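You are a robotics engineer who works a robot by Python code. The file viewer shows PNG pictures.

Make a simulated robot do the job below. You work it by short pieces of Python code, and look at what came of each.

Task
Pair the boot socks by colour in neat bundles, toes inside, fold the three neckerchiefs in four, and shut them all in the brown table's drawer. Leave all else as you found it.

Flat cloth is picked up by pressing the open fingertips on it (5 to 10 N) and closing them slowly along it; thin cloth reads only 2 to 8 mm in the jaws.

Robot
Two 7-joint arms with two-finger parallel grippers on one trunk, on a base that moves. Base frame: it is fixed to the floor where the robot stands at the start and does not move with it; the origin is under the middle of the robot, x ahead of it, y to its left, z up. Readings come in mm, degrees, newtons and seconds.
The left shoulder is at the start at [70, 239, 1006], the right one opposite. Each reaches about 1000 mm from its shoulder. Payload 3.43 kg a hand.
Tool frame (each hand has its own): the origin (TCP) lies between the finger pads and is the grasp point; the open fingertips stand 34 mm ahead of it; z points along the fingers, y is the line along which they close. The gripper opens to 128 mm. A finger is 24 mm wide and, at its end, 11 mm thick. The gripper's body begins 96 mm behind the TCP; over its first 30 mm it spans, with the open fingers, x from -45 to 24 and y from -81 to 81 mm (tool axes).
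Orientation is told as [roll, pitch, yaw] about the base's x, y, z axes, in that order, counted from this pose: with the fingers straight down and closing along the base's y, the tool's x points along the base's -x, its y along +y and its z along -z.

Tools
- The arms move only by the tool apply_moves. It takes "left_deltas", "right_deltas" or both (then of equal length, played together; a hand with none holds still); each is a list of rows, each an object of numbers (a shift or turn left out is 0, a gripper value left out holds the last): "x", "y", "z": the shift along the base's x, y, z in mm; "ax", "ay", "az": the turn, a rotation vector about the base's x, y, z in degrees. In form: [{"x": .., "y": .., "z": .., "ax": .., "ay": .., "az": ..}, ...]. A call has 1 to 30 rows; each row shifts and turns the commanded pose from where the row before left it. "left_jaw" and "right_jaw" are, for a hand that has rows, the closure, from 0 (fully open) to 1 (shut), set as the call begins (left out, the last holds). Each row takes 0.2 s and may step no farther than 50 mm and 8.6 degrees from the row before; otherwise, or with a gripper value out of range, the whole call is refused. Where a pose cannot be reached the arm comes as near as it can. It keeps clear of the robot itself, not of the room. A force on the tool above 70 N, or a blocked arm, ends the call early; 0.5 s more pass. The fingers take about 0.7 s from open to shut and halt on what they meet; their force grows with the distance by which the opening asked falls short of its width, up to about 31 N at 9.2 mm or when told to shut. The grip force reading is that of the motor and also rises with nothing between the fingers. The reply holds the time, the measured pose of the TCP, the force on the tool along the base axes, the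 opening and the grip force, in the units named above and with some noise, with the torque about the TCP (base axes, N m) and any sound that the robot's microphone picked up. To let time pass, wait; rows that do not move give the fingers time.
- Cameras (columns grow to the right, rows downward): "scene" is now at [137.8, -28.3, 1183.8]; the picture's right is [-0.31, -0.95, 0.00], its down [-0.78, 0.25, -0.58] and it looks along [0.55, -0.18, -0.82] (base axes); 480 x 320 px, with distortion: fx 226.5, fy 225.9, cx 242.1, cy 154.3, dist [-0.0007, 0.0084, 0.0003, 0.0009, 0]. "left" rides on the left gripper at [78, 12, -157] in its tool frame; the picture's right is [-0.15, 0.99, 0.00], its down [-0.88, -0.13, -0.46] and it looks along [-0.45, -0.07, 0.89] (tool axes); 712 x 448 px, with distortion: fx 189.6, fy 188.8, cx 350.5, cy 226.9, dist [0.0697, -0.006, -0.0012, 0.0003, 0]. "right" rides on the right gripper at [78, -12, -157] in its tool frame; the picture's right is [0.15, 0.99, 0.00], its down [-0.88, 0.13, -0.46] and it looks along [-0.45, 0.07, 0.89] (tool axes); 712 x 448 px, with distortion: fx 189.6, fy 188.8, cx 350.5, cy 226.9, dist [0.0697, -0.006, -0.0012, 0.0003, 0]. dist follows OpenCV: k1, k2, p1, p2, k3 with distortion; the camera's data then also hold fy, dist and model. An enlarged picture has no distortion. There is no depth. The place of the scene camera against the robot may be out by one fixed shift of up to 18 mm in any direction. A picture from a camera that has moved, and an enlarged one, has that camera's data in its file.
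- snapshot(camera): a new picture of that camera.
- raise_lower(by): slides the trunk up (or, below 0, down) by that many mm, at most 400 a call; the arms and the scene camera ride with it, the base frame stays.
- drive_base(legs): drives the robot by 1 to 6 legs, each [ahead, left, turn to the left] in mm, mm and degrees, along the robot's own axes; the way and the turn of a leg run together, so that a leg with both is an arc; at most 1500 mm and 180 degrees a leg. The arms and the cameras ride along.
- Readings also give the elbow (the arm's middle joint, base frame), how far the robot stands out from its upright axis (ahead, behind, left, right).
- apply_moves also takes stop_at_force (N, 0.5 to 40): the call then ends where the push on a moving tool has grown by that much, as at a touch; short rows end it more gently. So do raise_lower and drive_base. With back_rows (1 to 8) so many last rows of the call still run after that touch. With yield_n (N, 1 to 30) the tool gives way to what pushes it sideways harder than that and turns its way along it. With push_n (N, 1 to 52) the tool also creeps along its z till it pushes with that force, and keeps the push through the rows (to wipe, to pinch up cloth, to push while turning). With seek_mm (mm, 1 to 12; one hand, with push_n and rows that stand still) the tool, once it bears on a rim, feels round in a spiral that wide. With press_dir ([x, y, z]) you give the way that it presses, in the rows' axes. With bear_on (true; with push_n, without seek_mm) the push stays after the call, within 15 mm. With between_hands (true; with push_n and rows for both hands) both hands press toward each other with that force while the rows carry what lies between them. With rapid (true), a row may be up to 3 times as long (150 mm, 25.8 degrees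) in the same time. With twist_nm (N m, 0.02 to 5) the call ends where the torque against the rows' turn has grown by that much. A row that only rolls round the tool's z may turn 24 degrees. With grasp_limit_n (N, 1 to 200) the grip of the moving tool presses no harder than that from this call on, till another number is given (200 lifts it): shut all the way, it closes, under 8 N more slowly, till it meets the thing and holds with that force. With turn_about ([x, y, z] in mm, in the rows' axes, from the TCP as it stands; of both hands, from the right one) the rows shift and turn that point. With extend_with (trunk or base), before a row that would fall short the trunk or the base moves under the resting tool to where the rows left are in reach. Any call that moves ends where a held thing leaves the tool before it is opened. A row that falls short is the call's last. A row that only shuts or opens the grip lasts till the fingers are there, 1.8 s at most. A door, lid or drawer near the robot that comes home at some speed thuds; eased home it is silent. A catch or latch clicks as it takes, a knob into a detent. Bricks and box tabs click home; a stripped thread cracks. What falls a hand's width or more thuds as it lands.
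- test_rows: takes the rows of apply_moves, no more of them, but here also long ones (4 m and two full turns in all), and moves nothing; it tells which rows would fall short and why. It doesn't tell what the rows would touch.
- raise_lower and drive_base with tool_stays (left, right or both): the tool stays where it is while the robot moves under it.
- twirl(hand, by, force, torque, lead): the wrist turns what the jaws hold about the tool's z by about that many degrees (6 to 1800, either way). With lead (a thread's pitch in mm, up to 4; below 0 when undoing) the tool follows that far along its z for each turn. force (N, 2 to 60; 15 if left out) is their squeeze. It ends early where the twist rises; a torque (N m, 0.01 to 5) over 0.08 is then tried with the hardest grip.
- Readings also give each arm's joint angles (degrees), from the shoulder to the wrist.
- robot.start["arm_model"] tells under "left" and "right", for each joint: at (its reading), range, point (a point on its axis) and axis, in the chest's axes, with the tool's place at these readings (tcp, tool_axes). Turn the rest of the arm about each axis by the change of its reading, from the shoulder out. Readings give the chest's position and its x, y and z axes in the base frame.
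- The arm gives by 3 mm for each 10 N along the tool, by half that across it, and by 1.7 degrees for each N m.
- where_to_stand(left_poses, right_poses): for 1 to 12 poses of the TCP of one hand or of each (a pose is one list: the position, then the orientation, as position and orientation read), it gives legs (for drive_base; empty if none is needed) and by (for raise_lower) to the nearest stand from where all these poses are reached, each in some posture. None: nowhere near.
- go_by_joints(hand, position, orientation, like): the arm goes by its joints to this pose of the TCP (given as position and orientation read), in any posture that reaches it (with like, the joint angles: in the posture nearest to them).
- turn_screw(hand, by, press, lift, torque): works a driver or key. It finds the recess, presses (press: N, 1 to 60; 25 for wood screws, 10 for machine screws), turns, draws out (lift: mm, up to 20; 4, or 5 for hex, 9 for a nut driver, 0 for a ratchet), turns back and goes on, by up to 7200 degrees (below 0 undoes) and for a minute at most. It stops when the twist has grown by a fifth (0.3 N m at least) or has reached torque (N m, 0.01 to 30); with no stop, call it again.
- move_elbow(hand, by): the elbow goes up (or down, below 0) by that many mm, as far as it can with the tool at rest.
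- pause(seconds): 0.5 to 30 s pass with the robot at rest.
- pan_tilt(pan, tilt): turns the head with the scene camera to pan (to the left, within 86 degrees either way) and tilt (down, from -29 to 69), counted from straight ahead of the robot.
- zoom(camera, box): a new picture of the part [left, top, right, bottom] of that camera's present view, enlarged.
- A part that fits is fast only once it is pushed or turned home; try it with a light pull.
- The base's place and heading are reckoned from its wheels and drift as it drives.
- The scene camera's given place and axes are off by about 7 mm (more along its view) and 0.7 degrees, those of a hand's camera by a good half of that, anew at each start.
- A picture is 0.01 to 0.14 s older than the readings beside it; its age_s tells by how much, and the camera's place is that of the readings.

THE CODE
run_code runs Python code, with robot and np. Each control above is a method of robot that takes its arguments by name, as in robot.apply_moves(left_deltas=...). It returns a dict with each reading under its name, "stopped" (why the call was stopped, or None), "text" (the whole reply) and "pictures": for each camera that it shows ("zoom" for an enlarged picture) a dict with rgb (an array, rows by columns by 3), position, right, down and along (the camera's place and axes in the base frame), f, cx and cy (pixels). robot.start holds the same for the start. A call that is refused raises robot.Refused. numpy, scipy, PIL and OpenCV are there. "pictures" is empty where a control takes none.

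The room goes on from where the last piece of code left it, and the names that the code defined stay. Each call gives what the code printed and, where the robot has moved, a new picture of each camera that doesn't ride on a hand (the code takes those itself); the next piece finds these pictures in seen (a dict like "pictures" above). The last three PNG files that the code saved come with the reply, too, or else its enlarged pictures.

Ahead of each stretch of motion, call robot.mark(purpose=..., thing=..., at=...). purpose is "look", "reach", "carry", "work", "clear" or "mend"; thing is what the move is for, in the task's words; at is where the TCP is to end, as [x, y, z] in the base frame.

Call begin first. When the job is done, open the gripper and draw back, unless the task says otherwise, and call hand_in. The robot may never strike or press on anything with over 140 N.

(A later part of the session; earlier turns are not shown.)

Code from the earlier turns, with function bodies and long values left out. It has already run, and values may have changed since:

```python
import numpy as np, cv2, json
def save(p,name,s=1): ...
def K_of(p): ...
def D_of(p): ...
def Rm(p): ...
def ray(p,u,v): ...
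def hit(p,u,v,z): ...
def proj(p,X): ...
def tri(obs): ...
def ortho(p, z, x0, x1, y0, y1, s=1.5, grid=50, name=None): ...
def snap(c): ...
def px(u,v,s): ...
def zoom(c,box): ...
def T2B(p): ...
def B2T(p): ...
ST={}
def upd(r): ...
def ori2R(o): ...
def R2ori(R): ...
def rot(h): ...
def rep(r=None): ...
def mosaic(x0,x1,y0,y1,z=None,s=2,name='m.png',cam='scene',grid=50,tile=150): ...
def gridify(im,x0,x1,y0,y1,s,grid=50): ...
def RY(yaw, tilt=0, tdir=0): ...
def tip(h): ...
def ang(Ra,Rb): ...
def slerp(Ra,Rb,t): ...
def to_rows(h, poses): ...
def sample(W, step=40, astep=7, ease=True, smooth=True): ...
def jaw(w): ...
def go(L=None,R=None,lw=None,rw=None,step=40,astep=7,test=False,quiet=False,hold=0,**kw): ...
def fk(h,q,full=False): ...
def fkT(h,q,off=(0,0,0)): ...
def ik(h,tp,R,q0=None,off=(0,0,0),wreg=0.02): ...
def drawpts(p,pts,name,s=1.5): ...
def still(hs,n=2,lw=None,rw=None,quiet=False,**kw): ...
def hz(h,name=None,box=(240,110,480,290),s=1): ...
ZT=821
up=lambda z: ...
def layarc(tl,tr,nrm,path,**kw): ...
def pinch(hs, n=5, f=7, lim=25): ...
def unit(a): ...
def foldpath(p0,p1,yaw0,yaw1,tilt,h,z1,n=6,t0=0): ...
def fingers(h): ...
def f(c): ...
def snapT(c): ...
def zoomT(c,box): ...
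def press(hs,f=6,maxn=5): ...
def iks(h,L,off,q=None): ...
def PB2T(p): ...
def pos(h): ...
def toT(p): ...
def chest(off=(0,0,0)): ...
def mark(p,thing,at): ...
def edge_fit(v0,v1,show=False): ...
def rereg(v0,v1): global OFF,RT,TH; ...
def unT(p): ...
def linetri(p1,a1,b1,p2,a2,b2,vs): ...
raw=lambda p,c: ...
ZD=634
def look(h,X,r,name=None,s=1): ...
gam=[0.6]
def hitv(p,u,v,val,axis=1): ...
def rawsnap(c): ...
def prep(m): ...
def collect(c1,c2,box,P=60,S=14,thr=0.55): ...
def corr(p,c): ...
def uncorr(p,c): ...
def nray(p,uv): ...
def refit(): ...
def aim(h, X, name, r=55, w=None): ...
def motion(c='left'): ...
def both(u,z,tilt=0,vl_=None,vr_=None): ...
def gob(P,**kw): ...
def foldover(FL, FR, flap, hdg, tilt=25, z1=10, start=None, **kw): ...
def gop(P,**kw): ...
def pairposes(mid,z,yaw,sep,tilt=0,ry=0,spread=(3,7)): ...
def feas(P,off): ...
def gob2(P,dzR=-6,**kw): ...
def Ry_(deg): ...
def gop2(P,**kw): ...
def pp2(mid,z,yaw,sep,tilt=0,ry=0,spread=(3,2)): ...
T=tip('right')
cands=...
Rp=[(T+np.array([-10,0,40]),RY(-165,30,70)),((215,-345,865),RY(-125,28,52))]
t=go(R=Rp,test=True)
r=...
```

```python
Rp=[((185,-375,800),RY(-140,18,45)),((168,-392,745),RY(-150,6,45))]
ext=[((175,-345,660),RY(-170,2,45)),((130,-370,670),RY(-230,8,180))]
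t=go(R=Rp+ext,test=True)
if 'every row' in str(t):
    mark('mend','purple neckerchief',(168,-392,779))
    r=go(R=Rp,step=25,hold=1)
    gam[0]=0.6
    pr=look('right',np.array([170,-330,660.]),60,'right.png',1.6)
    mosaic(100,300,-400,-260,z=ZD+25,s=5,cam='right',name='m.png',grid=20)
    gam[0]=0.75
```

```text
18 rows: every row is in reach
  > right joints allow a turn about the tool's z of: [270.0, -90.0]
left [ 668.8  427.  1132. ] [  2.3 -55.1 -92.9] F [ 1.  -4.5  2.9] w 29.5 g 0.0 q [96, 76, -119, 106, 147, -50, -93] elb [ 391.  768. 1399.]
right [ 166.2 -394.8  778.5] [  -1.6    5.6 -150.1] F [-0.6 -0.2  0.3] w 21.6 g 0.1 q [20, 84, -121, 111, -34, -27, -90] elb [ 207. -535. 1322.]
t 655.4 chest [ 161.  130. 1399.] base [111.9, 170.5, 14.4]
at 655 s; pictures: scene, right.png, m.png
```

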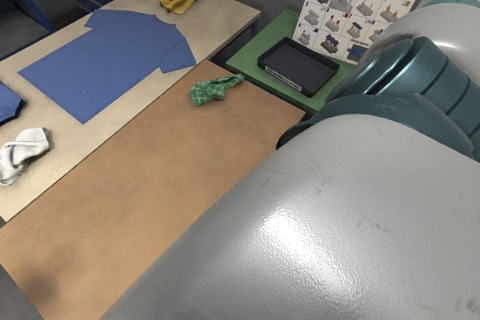

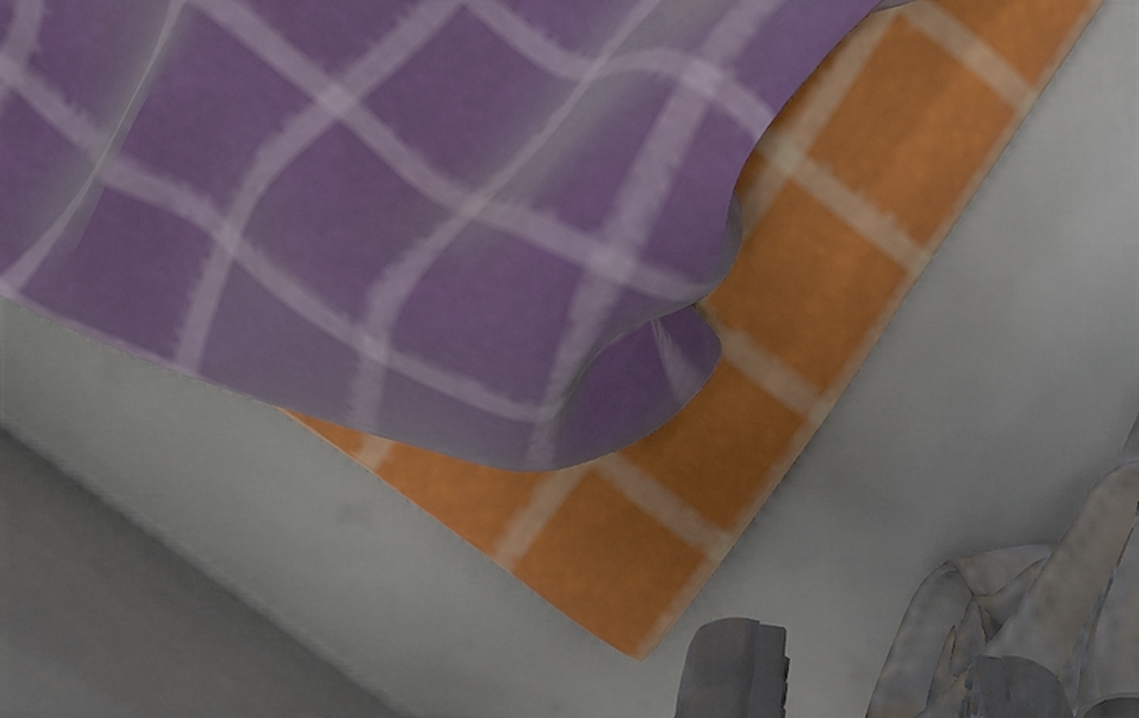

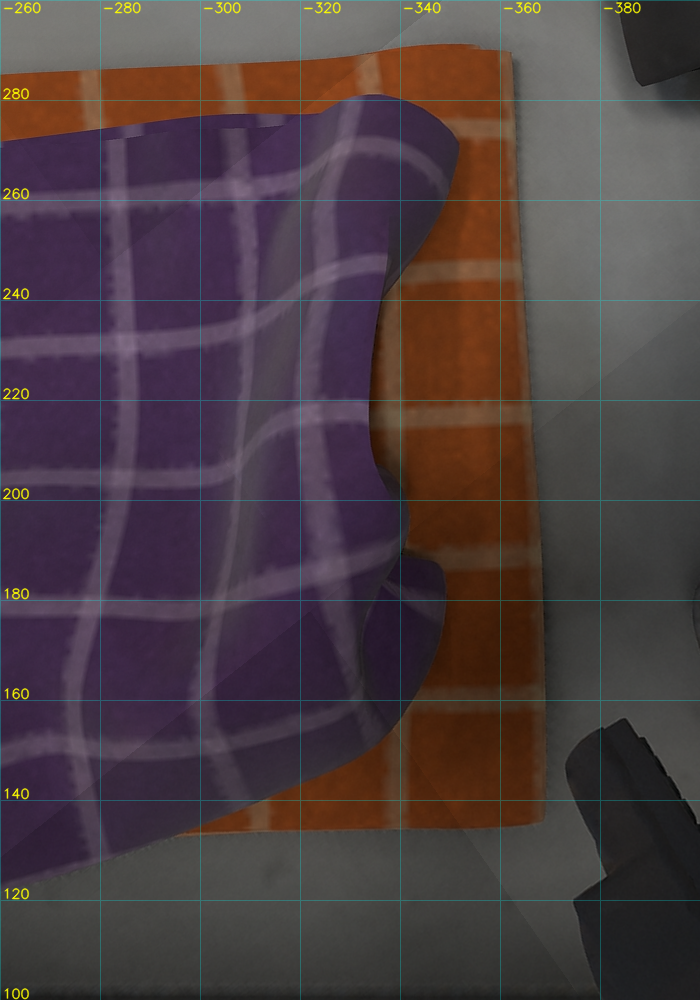

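```python
import time
p=snapT('right'); save(p,'a.png',1.6)
q=look('right',(180,-340,660),90,'b.png',1.3)
p=snapT('left'); save(p,'c.png',1.6)
print(tip('right'),tip('left'))
```

```text
[ 168.62245864 -392.32099851  744.67546122] [ 668.80502853  399.10459023 1112.5627117 ]
at 655 s; pictures: a.png, b.png, c.png
```

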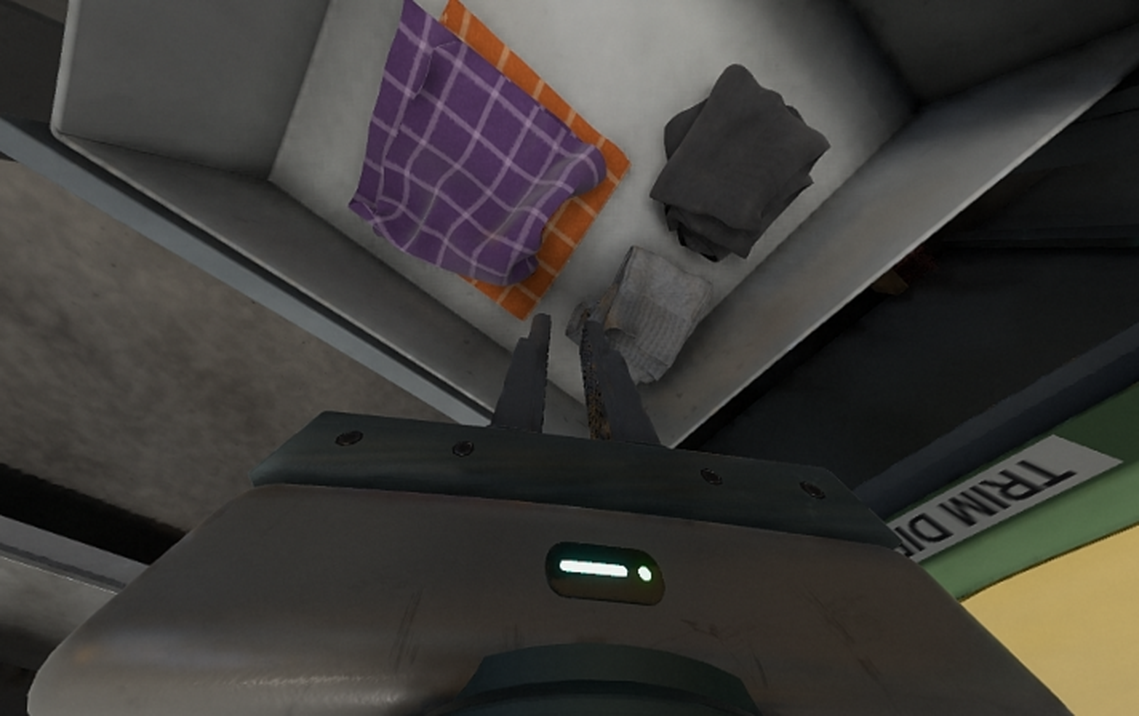

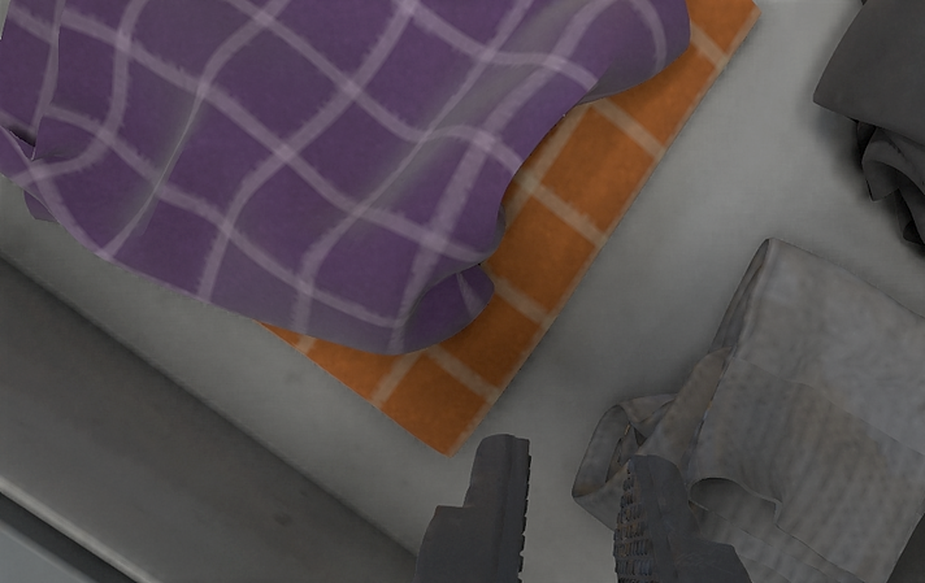

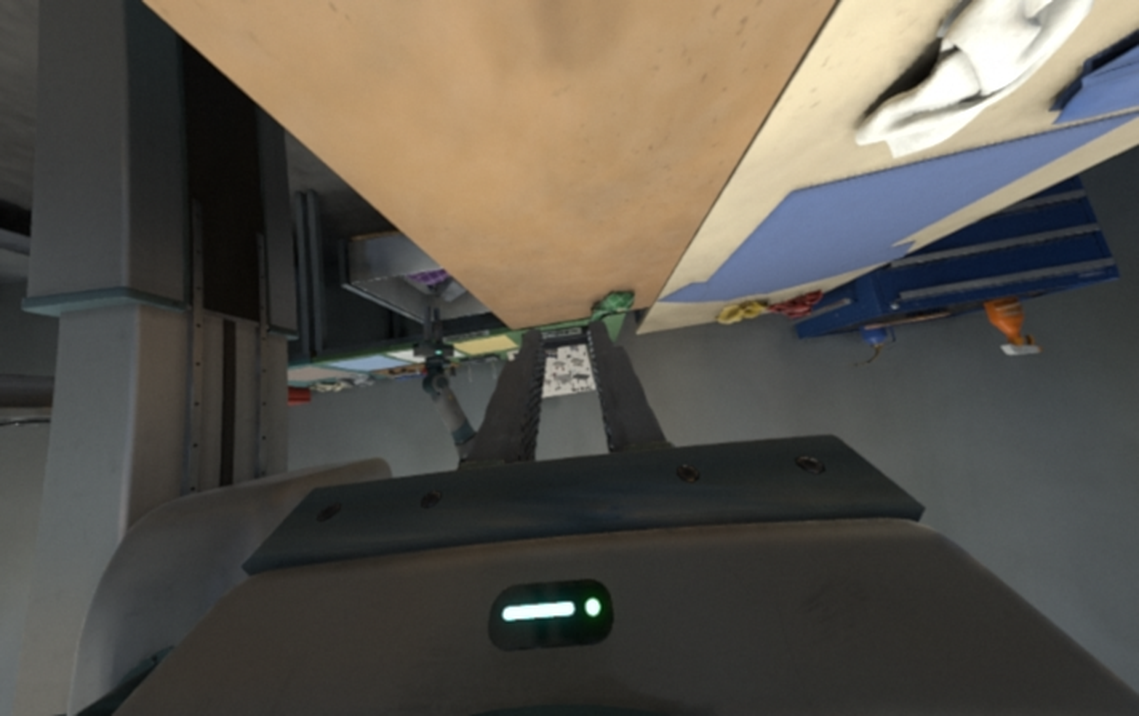

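```python
M=mosaic(90,330,-420,-150,z=658,s=3.5,cam='right',name='a.png',grid=20)
q=look('right',(175,-345,655),45,'b.png',1.4)
print(q['position'])
```

```text
[ 213.7726572  -356.15347446  943.98947448]
at 655 s; pictures: a.png, b.png
```

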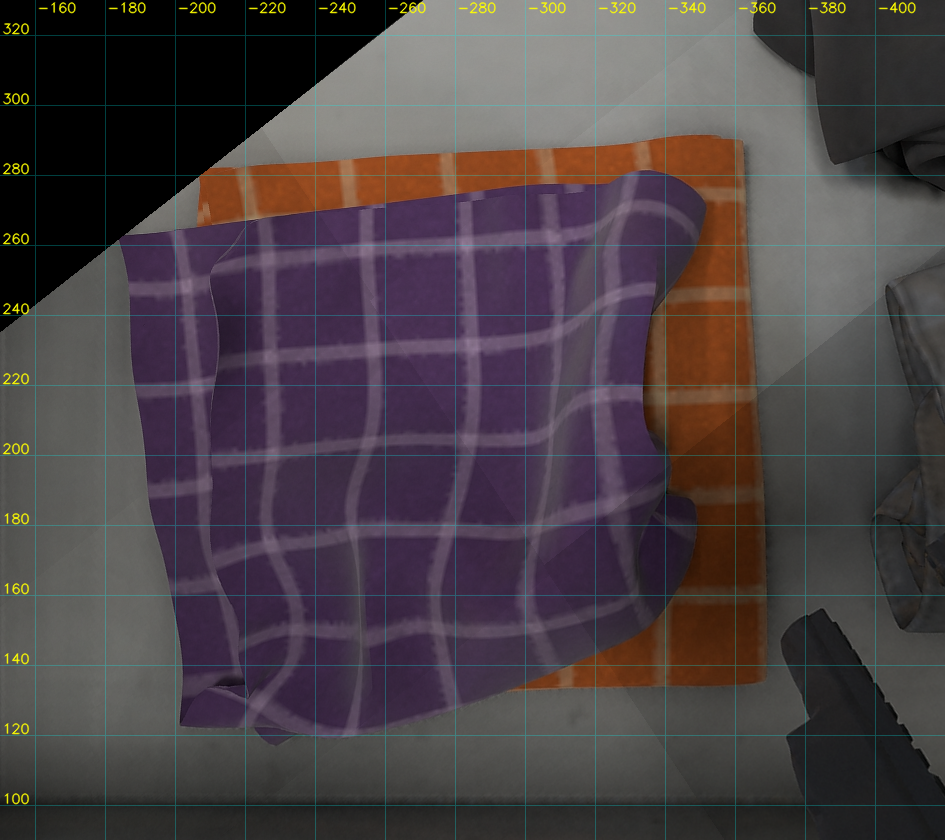

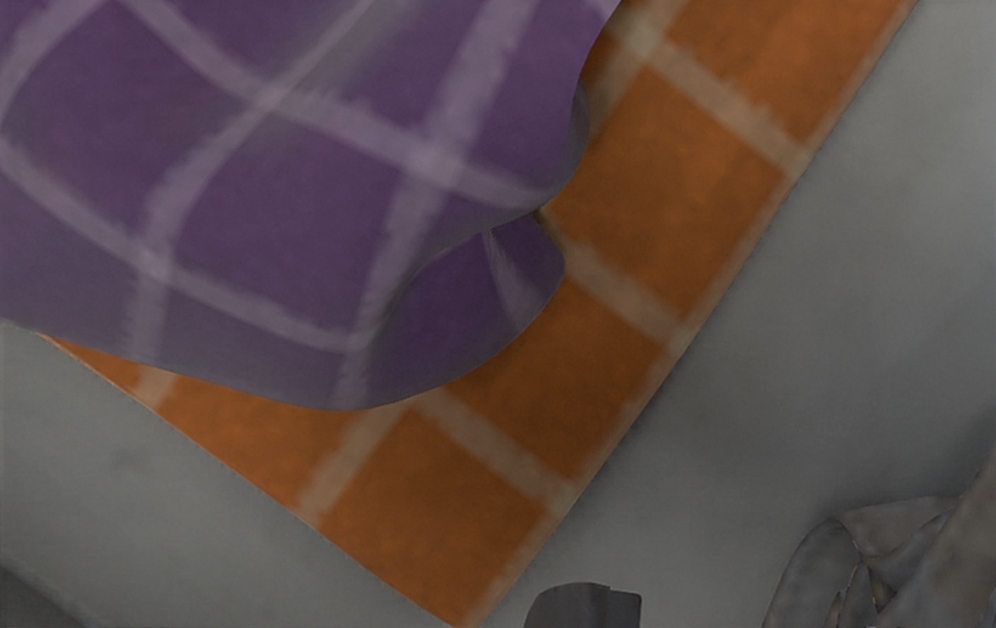

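```python
pA=look('right',(175,-345,655),45)
W=[(np.array([176,-361,700.]),RY(-176,4,90))]
t=go(R=W,test=True)
if 'every row' in str(t):
    mark('mend','curled corner of the purple neckerchief',(176,-344,684))
    go(R=W,rw=22,step=25)
    pB=look('right',(175,-345,655),45)
    save(pA,'a.png',1.4); save(pB,'b.png',1.4)
    print(pB['position'],ST['right_joint angles'])
```

```text
5 rows: every row is in reach
  > right joints allow a turn about the tool's z of: [360.0, -110.0]
left [ 669.2  427.  1131.9] [  2.3 -55.1 -92.8] F [ 1.5 -4.7  2.3] w 29.5 g 0.0 q [96, 76, -119, 106, 147, -50, -93] elb [ 391.  768. 1399.]
right [ 176.  -363.   733.9] [  -3.8    0.3 -176.1] F [-0.6 -0.1  0.4] w 21.6 g 0.0 q [20, 76, -118, 108, -17, -29, -75] elb [ 226. -523. 1271.]
t 656.9 chest [ 161.  130. 1399.] base [111.9, 170.5, 14.4]
[ 251.20112196 -353.94165346  893.44373477] [19.5, 76.0, -118.2, 108.3, -17.3, -28.9, -75.4]
at 657 s; pictures: scene, a.png, b.png
```

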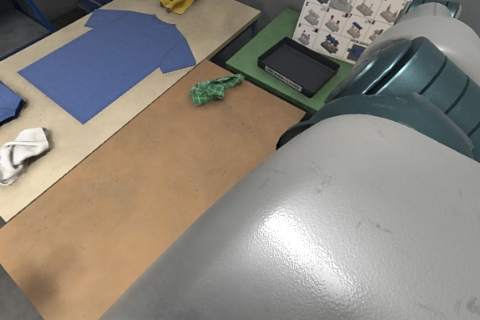

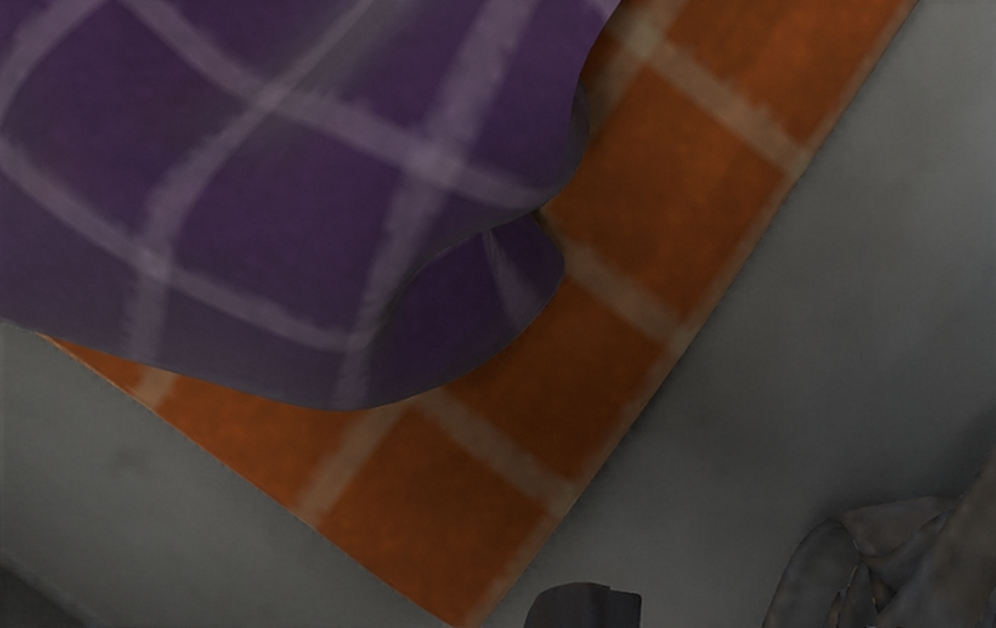

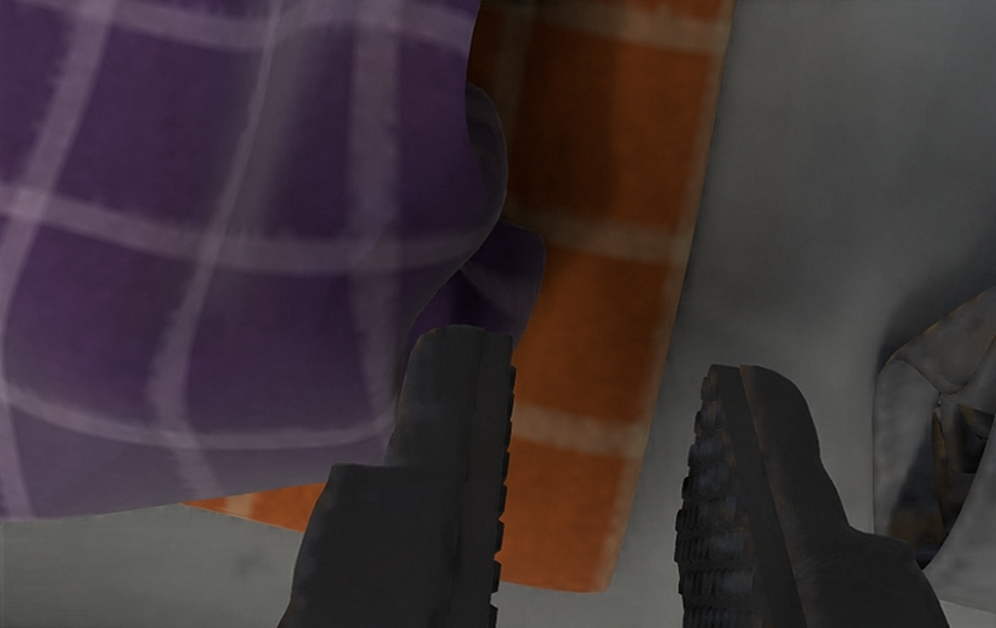

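```python
for nm,a,b in [('cross spine',(437,162),(375,255)),('cross2',(272,96),(213,243)),('cross corner',(352,345),(385,432)),('cross3',(157,267),(170,436)),('lobe tip',(562,262),(543,240)),('lobe stripe',(528,318),(523,322)),('orange corner',(468,630),(608,590)),('orange stripe',(690,335),(685,250)),('orange stripe2',(570,500),(642,440))]:
    X,e=tri([(pA,a[0]/1.4,a[1]/1.4),(pB,b[0]/1.4,b[1]/1.4)]); print(nm,X.round(1),np.round(e,1))
gam[0]=0.6
look('right',(175,-345,655),35,'b.png',1.4)
```

```text
cross spine [ 189.1 -329.3  685.9] [0.1 0.1]
cross2 [ 180.6 -305.9  668.8] [0.1 0.1]
cross corner [ 162.4 -333.   675.5] [0.5 0.5]
cross3 [ 154.7 -305.8  675.3] [0.9 0.9]
lobe tip [ 185.9 -347.8  649.4] [0.4 0.4]
lobe stripe [ 178.6 -348.4  665.7] [0.2 0.2]
orange corner [ 132.8 -369.2  646.4] [0.6 0.6]
orange stripe [ 189.5 -368.   650.8] [0. 0.]
orange stripe2 [ 158.9 -369.   647.1] [0.1 0.1]
at 657 s; pictures: b.png
```

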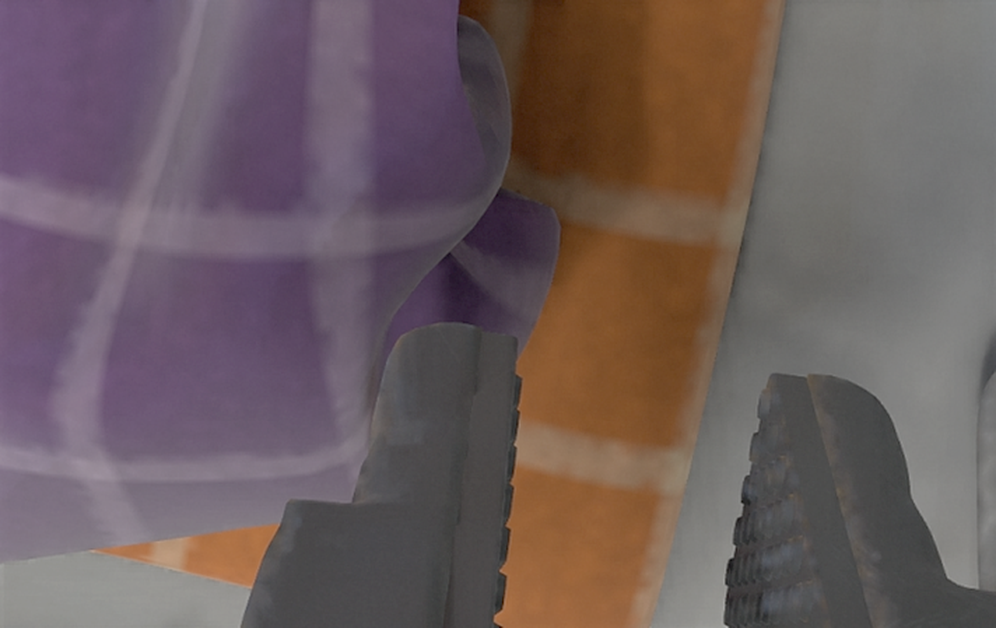

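```python
R0=RY(-176,3,90)
W=[(np.array([176,-360,673.]),R0),(np.array([176,-343,669.]),R0),(np.array([176,-342,655.]),R0)]
t=go(R=W,test=True)
if 'every row' in str(t):
    mark('mend','curled corner of the purple neckerchief',(176,-344,689))
    go(R=W,rw=26,step=10,stop_at_force=6)
    print(tip('right'))
    look('right',(175,-345,660),50,'a.png',1.4)
```

```text
2 rows: every row is in reach
  > right joints allow a turn about the tool's z of: [360.0, -120.0]
left [ 669.   427.2 1131.9] [  2.3 -55.1 -92.8] F [ 1.5 -4.3  2.6] w 29.5 g 0.0 q [96, 76, -119, 106, 147, -50, -93] elb [ 391.  768. 1399.]
right [ 175.5 -343.7  689.1] [  -3.     0.3 -176. ] F [ 0.5 -1.   1.5] w 25.6 g 0.0 q [16, 69, -117, 102, -18, -31, -73] elb [ 235. -503. 1222.]
t 659.8 chest [ 161.  130. 1399.] base [111.9, 170.5, 14.4]
[ 175.50753536 -341.86600712  655.14706124]
at 660 s; pictures: scene, a.png
```

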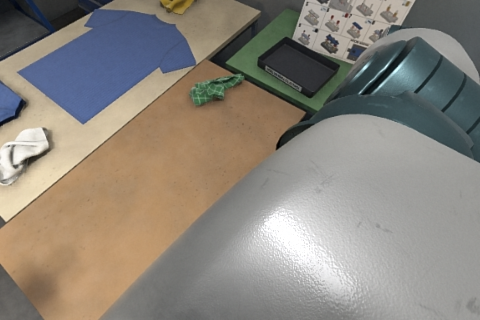

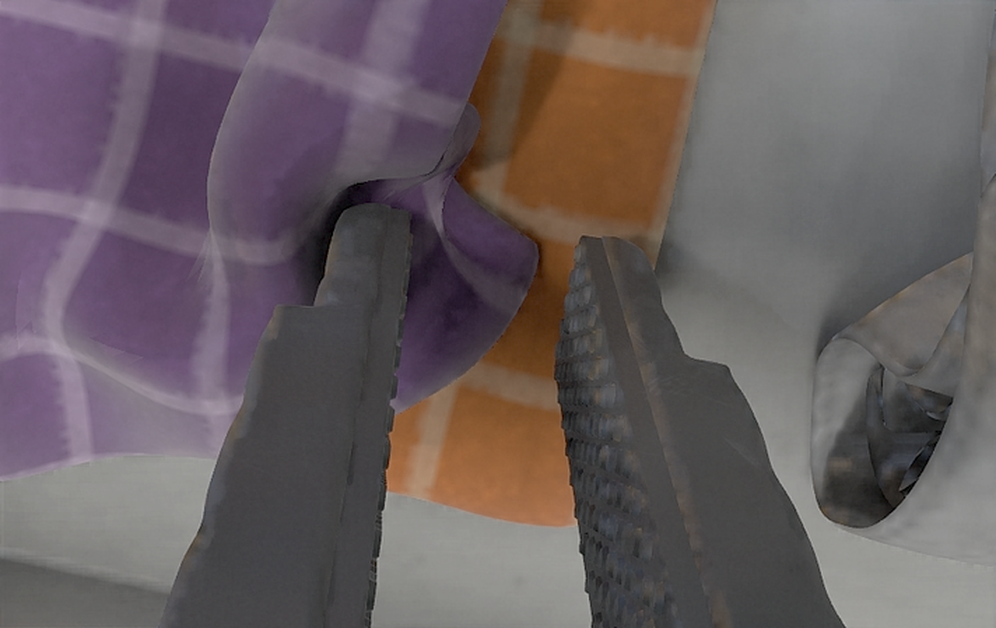

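```python
go(R=[(np.array([175.5,-343,652.]),R0)],step=10,quiet=True)
still(['right'],3,rw=0,grasp_limit_n=12)
look('right',(175,-345,660),50,'a.png',1.4)
```

```text
> right joints allow a turn about the tool's z of: [360.0, -120.0]
left [ 669.   427.3 1131.8] [  2.3 -55.1 -92.8] F [ 1.4 -4.4  2.7] w 29.5 g 0.0 q [96, 76, -119, 106, 147, -50, -93] elb [ 391.  768. 1399.]
right [ 176.2 -344.8  686.8] [  -3.1    0.  -176.1] F [-0.6 -0.3  2.4] w 2.9 g 13.7 q [17, 69, -117, 102, -17, -30, -73] elb [ 237. -503. 1221.]
t 662.4 chest [ 161.  130. 1399.] base [111.9, 170.5, 14.4]
at 662 s; pictures: scene, a.png
```

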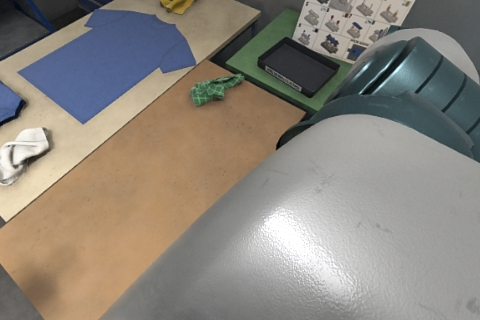

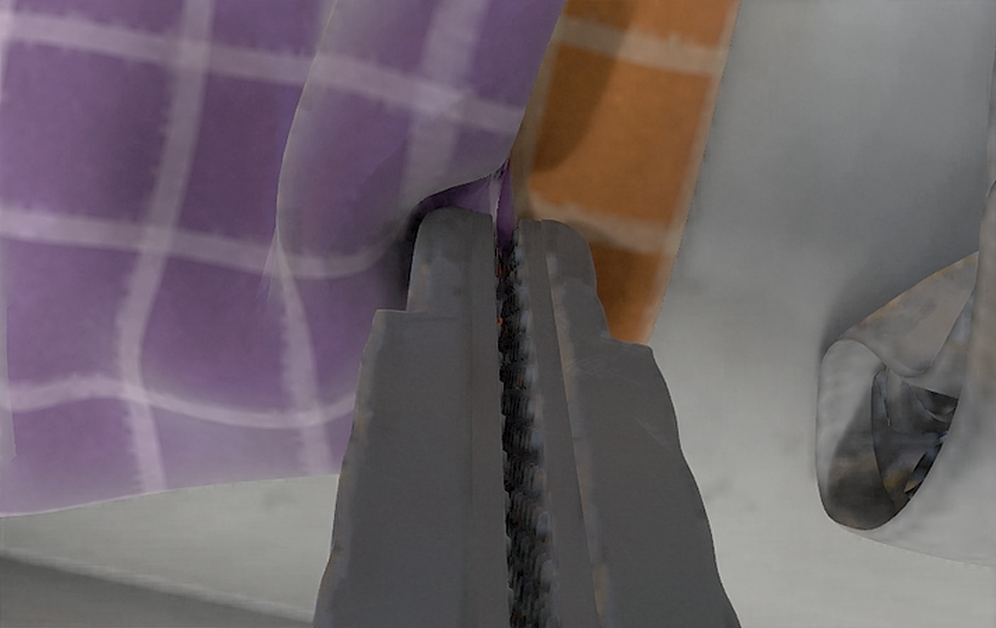

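```python
W=[(np.array([173,-351,661.]),RY(-186,3,90)),(np.array([162,-359,668.]),RY(-205,3,80)),(np.array([152,-361,669.]),RY(-218,3,70))]
t=go(R=W,test=True)
if 'every row' in str(t):
    mark('mend','curled corner of the purple neckerchief',(135,-361,700))
    go(R=W,step=10,astep=6)
    look('right',(190,-310,660),110,'a.png',1.4)
```

```text
7 rows: every row is in reach
  > right joints allow a turn about the tool's z of: [360.0, -160.0]
left [ 669.   427.1 1132. ] [  2.3 -55.1 -92.8] F [ 1.8 -4.5  2.8] w 29.5 g 0.1 q [96, 76, -119, 106, 147, -50, -93] elb [ 391.  768. 1398.]
right [ 151.  -362.5  701.9] [ -3.   -0.5 142.3] F [-0.3 -0.2  1.3] w 2.9 g 13.2 q [3, 73, -103, 103, -23, -30, -31] elb [ 198. -512. 1241.]
t 664.6 chest [ 161.  130. 1399.] base [111.9, 170.5, 14.4]
at 665 s; pictures: scene, a.png
```

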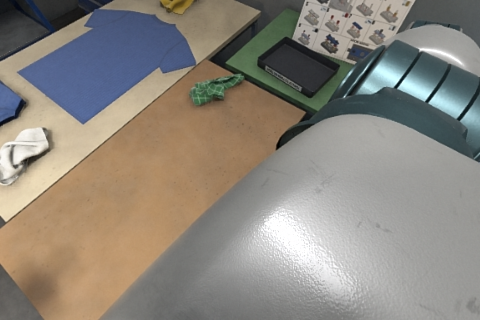

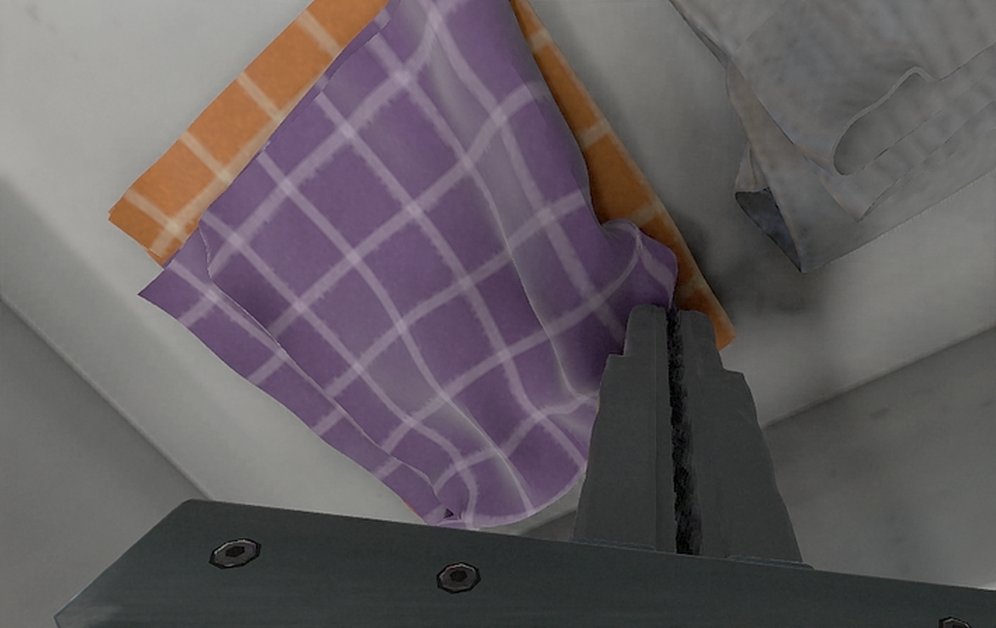

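```python
W=[(np.array([142,-364,670.]),RY(-232,3,60)),(np.array([132,-366,668.]),RY(-245,3,50))]
t=go(R=W,test=True)
if 'every row' in str(t):
    go(R=W,step=10,astep=6)
    look('right',(190,-310,660),120,'a.png',1.4)
    M=mosaic(90,330,-420,-150,z=658,s=3.5,cam='right',name='b.png',grid=20)
```

```text
5 rows: every row is in reach
  > right joints allow a turn about the tool's z of: [360.0, -190.0]
left [ 669.   427.1 1131.9] [  2.3 -55.1 -92.8] F [ 1.6 -4.4  3. ] w 29.5 g 0.1 q [96, 76, -119, 106, 147, -50, -93] elb [ 392.  768. 1398.]
right [ 131.6 -367.3  702.1] [ -2.5  -1.3 115. ] F [ 0.3 -0.1  0.6] w 2.9 g 12.6 q [-7, 73, -94, 102, -26, -29, -4] elb [ 177. -510. 1243.]
t 666.2 chest [ 161.  130. 1399.] base [111.9, 170.5, 14.4]
at 666 s; pictures: scene, a.png, b.png
```

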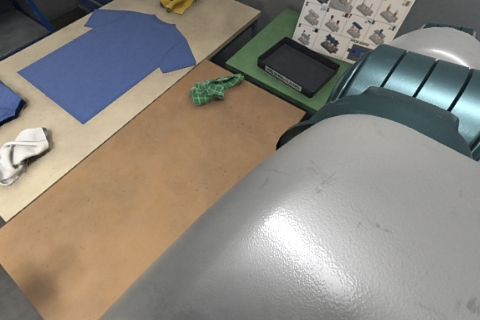

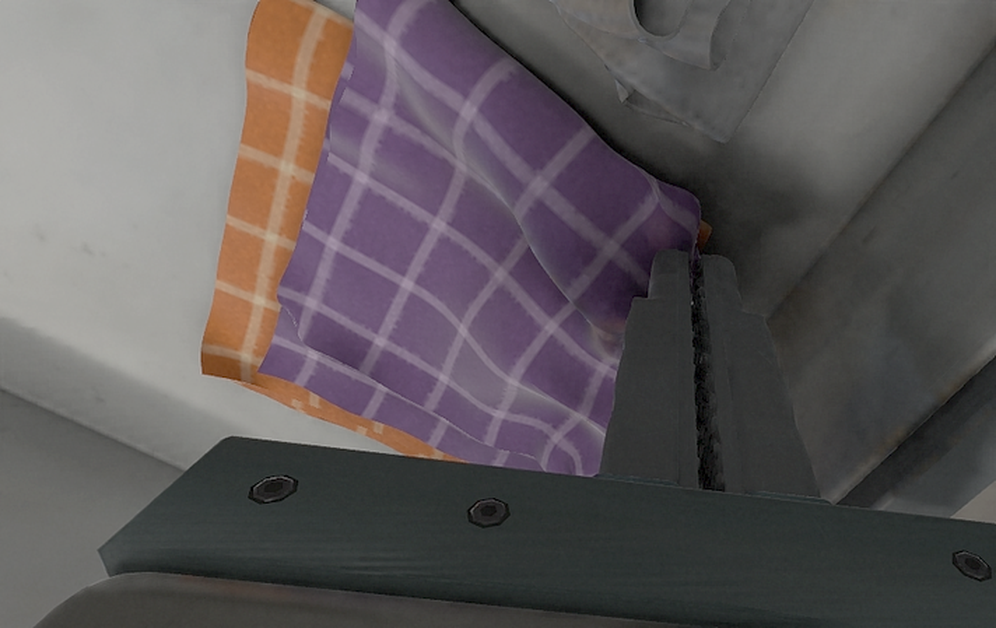

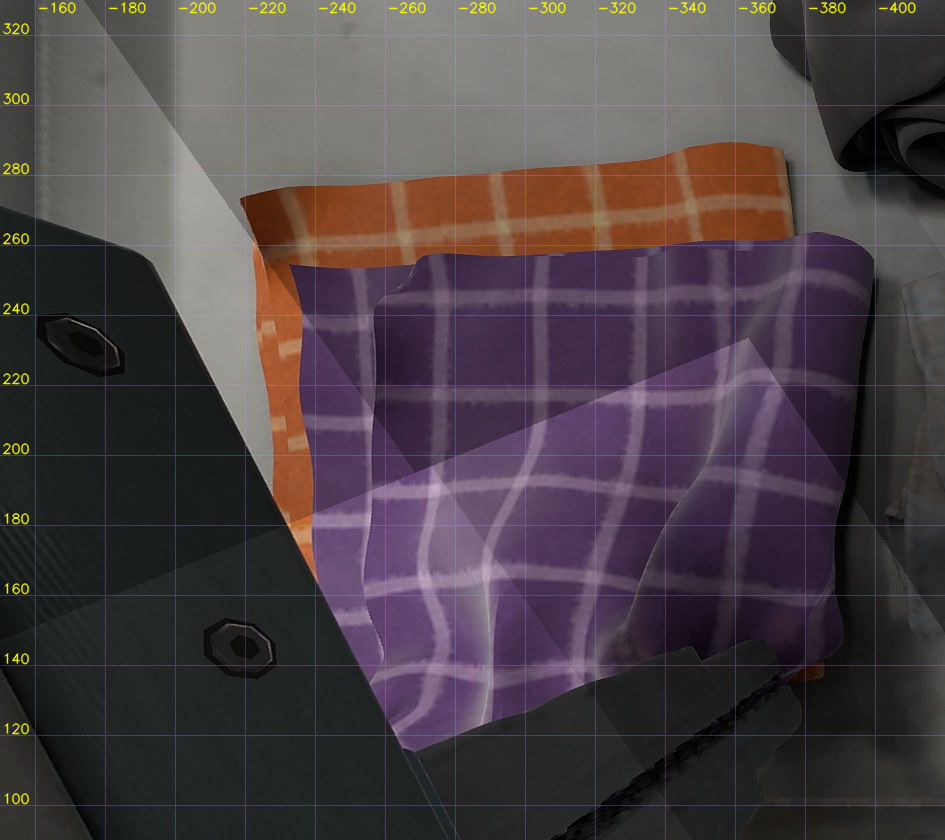

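```python
mark('clear','purple neckerchief',(150,-360,790))
R1=RY(-245,3,50)
go(R=[(np.array([132,-366,661.]),R1)],step=10,quiet=True)
still(['right'],2,rw=13,quiet=True,grasp_limit_n=31)
W=[(np.array([130,-367,690.]),R1),(np.array([150,-345,760.]),RY(-215,3,50))]
t=go(R=W,test=True)
if 'every row' in str(t):
    go(R=W,step=20,astep=7)
    pA=look('right',(190,-300,660),120,'a.png',1.4)
    M=mosaic(80,330,-430,-150,z=658,s=3.3,cam='right',name='b.png',grid=20)
```

```text
7 rows: every row is in reach
  > right joints allow a turn about the tool's z of: [220.0, -140.0]
left [ 669.1  427.  1131.9] [  2.3 -55.1 -92.8] F [ 1.7 -4.4  2.9] w 29.5 g 0.1 q [96, 76, -119, 106, 147, -50, -93] elb [ 392.  768. 1398.]
right [ 149.7 -345.9  794. ] [ -2.7   0.  144.6] F [-1.2  0.3  0.2] w 13.0 g 0.1 q [-1, 83, -100, 120, -20, -37, -40] elb [ 189. -532. 1313.]
t 669.5 chest [ 161.  130. 1399.] base [111.9, 170.5, 14.4]
at 670 s; pictures: scene, a.png, b.png
```

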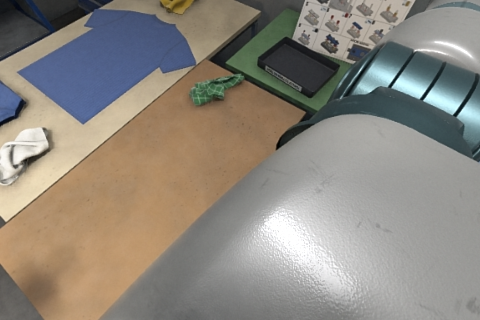

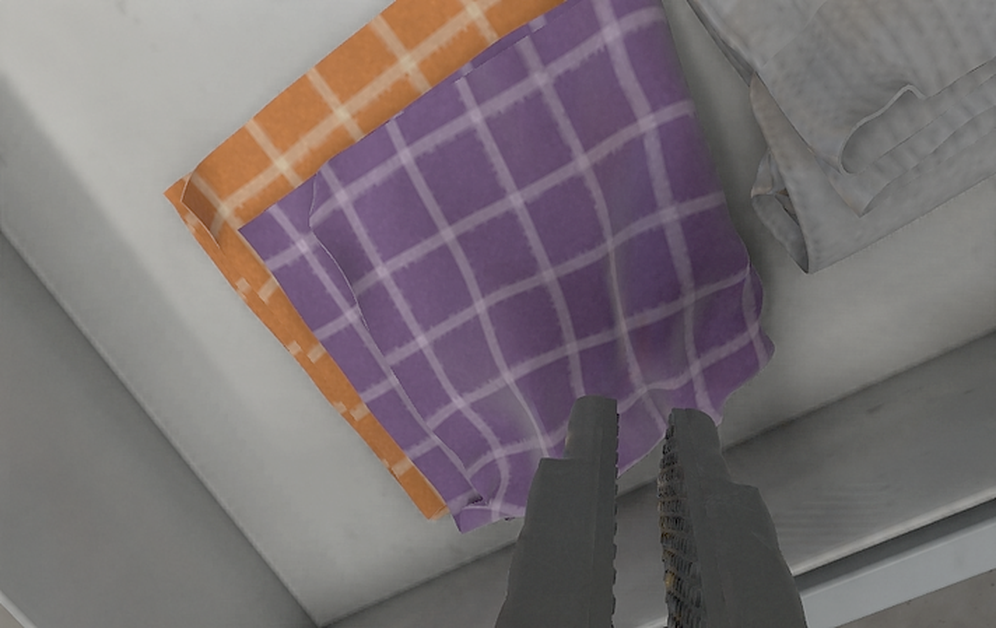

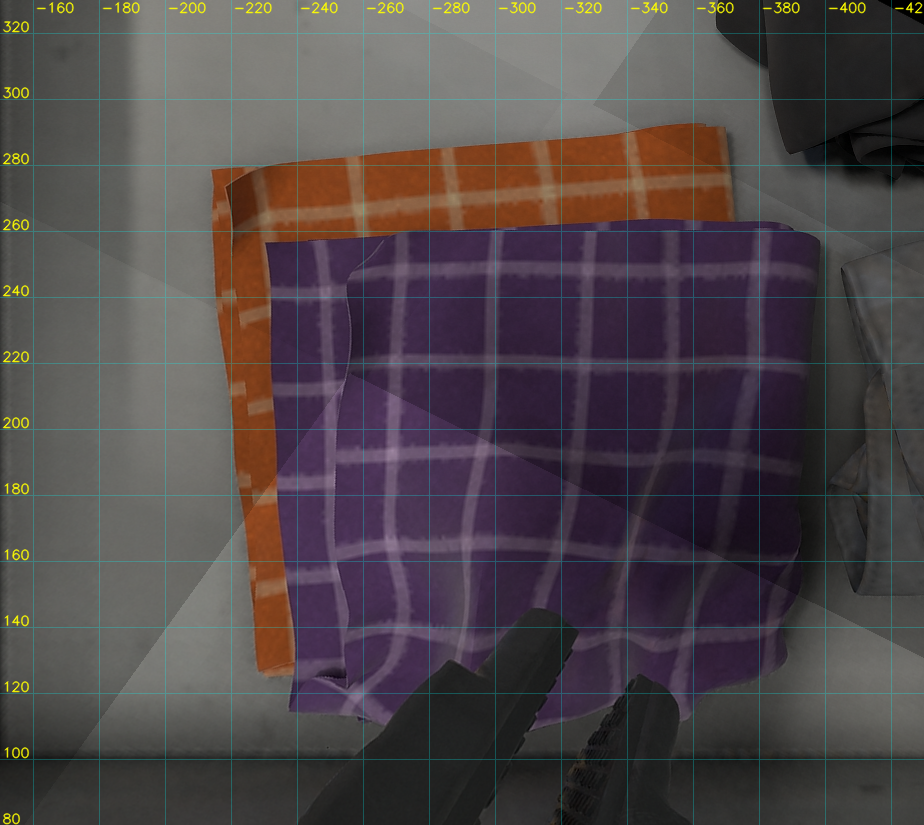

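```python
gam[0]=0.75
sA=look('scene',(790,-450,ZT+15),130,'a.png',2.2)
M=mosaic(640,940,-640,-280,z=ZT+12,s=3,cam='scene',name='b.png',grid=20,tile=80)
print(sA['position'])
```

```text
[ 256.24384495   70.72096362 1566.52048827]
at 670 s; pictures: a.png, b.png
```

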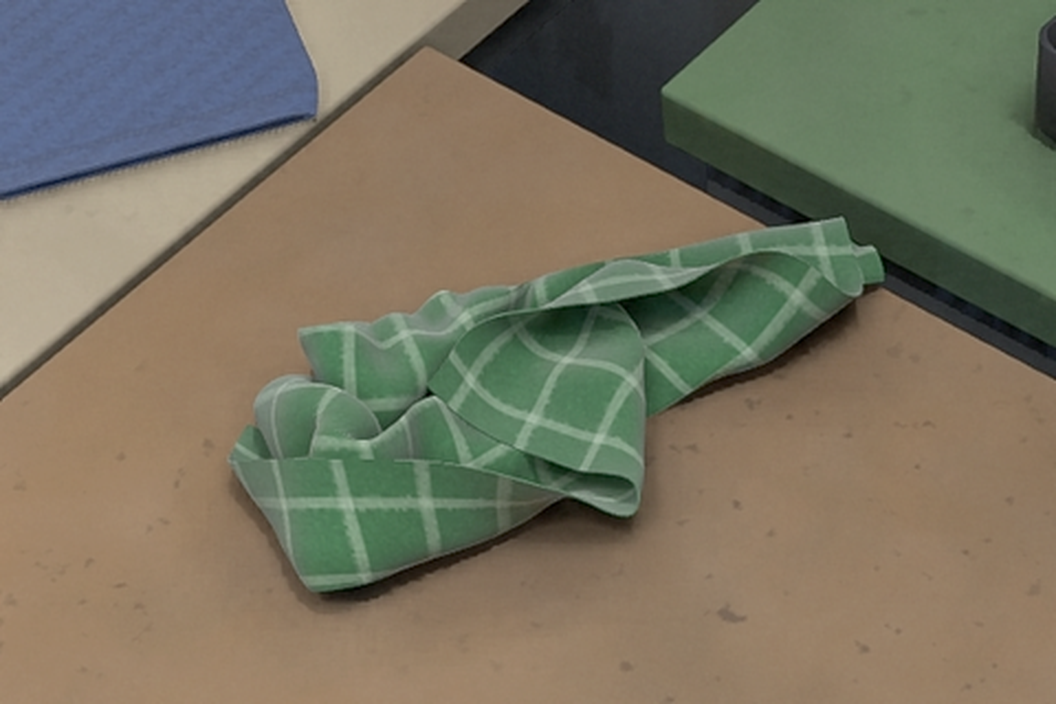

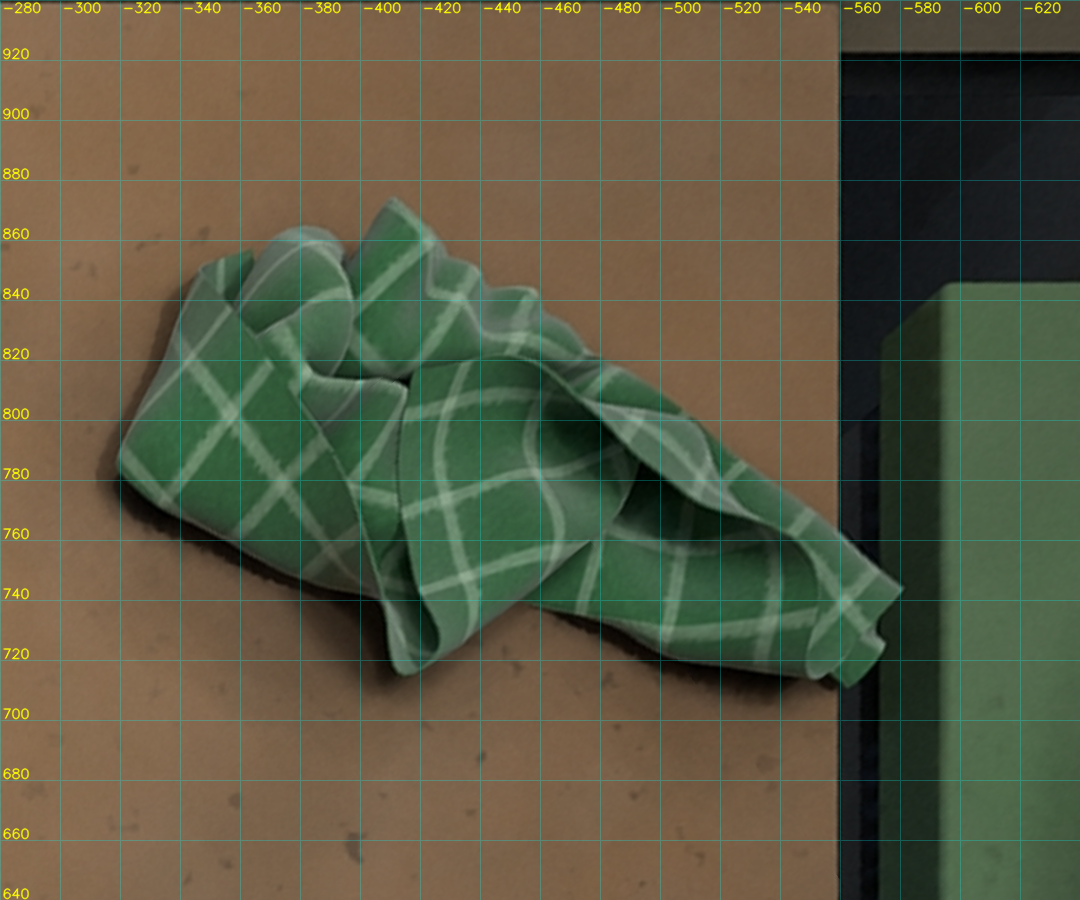

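```python
L=[((200,-385,860),RY(-190)),((320,-410,930),RY(-165)),((450,-410,970),RY(-140))]
iks('right',L,(0,0,0))
print('continuing')
q=ST['right_joint angles']
for t_,R_ in L+[((560,-410,980),RY(-110)),((660,-410,980),RY(-90)),((760,-410,970),RY(-90))]:
    q,e,el=ik('right',t_,R_,q);print(t_,q,e,el)
print('standard')
for yaw in (0,-45,-90,45):
  for t_ in [(760,-410,960),(812,-416,850)]:
    print(yaw,t_,ik('right',t_,RY(yaw,15,-20),[90,25,-115,105,-95,65,-85]))
print(ik('right',(690,70,1285),RY(-90),[90,25,-115,105,-95,65,-85]))
print(ik('right',(610,-8,ZT+352),RY(-90,10,90),[90,25,-115,105,-95,65,-85]))
```

```text
   right (200, -385, 860) [ -6.  98. -85. 131.  -2. -33. -80.] 0.0 [ 200. -542. 1430.]
   right (320, -410, 930) [-39. 117. -43. 133.  11. -23. -98.] 0.0 [ 326. -510. 1523.]
   right (450, -410, 970) [ -50.  138.  -28.  126.   10.   -8. -102.] 0.0 [ 452. -425. 1578.]
continuing
(200, -385, 860) [ -6.  98. -85. 131.  -2. -33. -80.] 0.0 [ 200. -542. 1430.]
(320, -410, 930) [-39. 117. -43. 133.  11. -23. -98.] 0.0 [ 326. -510. 1523.]
(450, -410, 970) [ -50.  138.  -28.  126.   10.   -8. -102.] 0.0 [ 452. -425. 1578.]
(560, -410, 980) [-53. 145. -19. 114. -32.   7. -80.] 0.1 [ 498. -382. 1581.]
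(660, -410, 980) [-58. 144.  -6.  98. -36.  22. -93.] 0.0 [ 513. -382. 1553.]
(760, -410, 970) [-64. 145.   3.  84. -34.  31. -94.] 25.5 [ 533. -373. 1526.]
standard
0 (760, -410, 960) (array([  93.,   62., -124.,   93., -104.,   49., -144.]), 0.0, array([ 424., -489., 1396.]))
0 (812, -416, 850) (array([  78.,   50., -121.,   70.,  -97.,   39., -153.]), 0.0, array([ 487., -437., 1324.]))
-45 (760, -410, 960) (array([  91.,   63., -120.,   93., -105.,   51., -100.]), 0.0, array([ 419., -491., 1386.]))
-45 (812, -416, 850) (array([  77.,   50., -119.,   70.,  -98.,   40., -108.]), 0.0, array([ 484., -438., 1319.]))
-90 (760, -410, 960) (array([  88.,   63., -116.,   93., -106.,   53.,  -55.]), 0.0, array([ 415., -493., 1378.]))
-90 (812, -416, 850) (array([  76.,   51., -116.,   70., -100.,   41.,  -63.]), 0.0, array([ 480., -440., 1314.]))
45 (760, -410, 960) (array([ 105.,   56., -145.,   98., -112.,   40., -170.]), 28.7, array([ 451., -470., 1440.]))
45 (812, -416, 850) (array([  89.,   45., -145.,   78., -109.,   26., -170.]), 32.7, array([ 517., -417., 1369.]))
(array([ 122.,   19., -109.,  103.,  -61.,   77.,  -17.]), 0.0, array([ 566., -239., 1614.]))
(array([ 112.,   39., -110.,  128.,  -79.,   65.,   -8.]), 0.0, array([ 534., -374., 1520.]))
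at 670 s; pictures: none, as the robot has not moved
```

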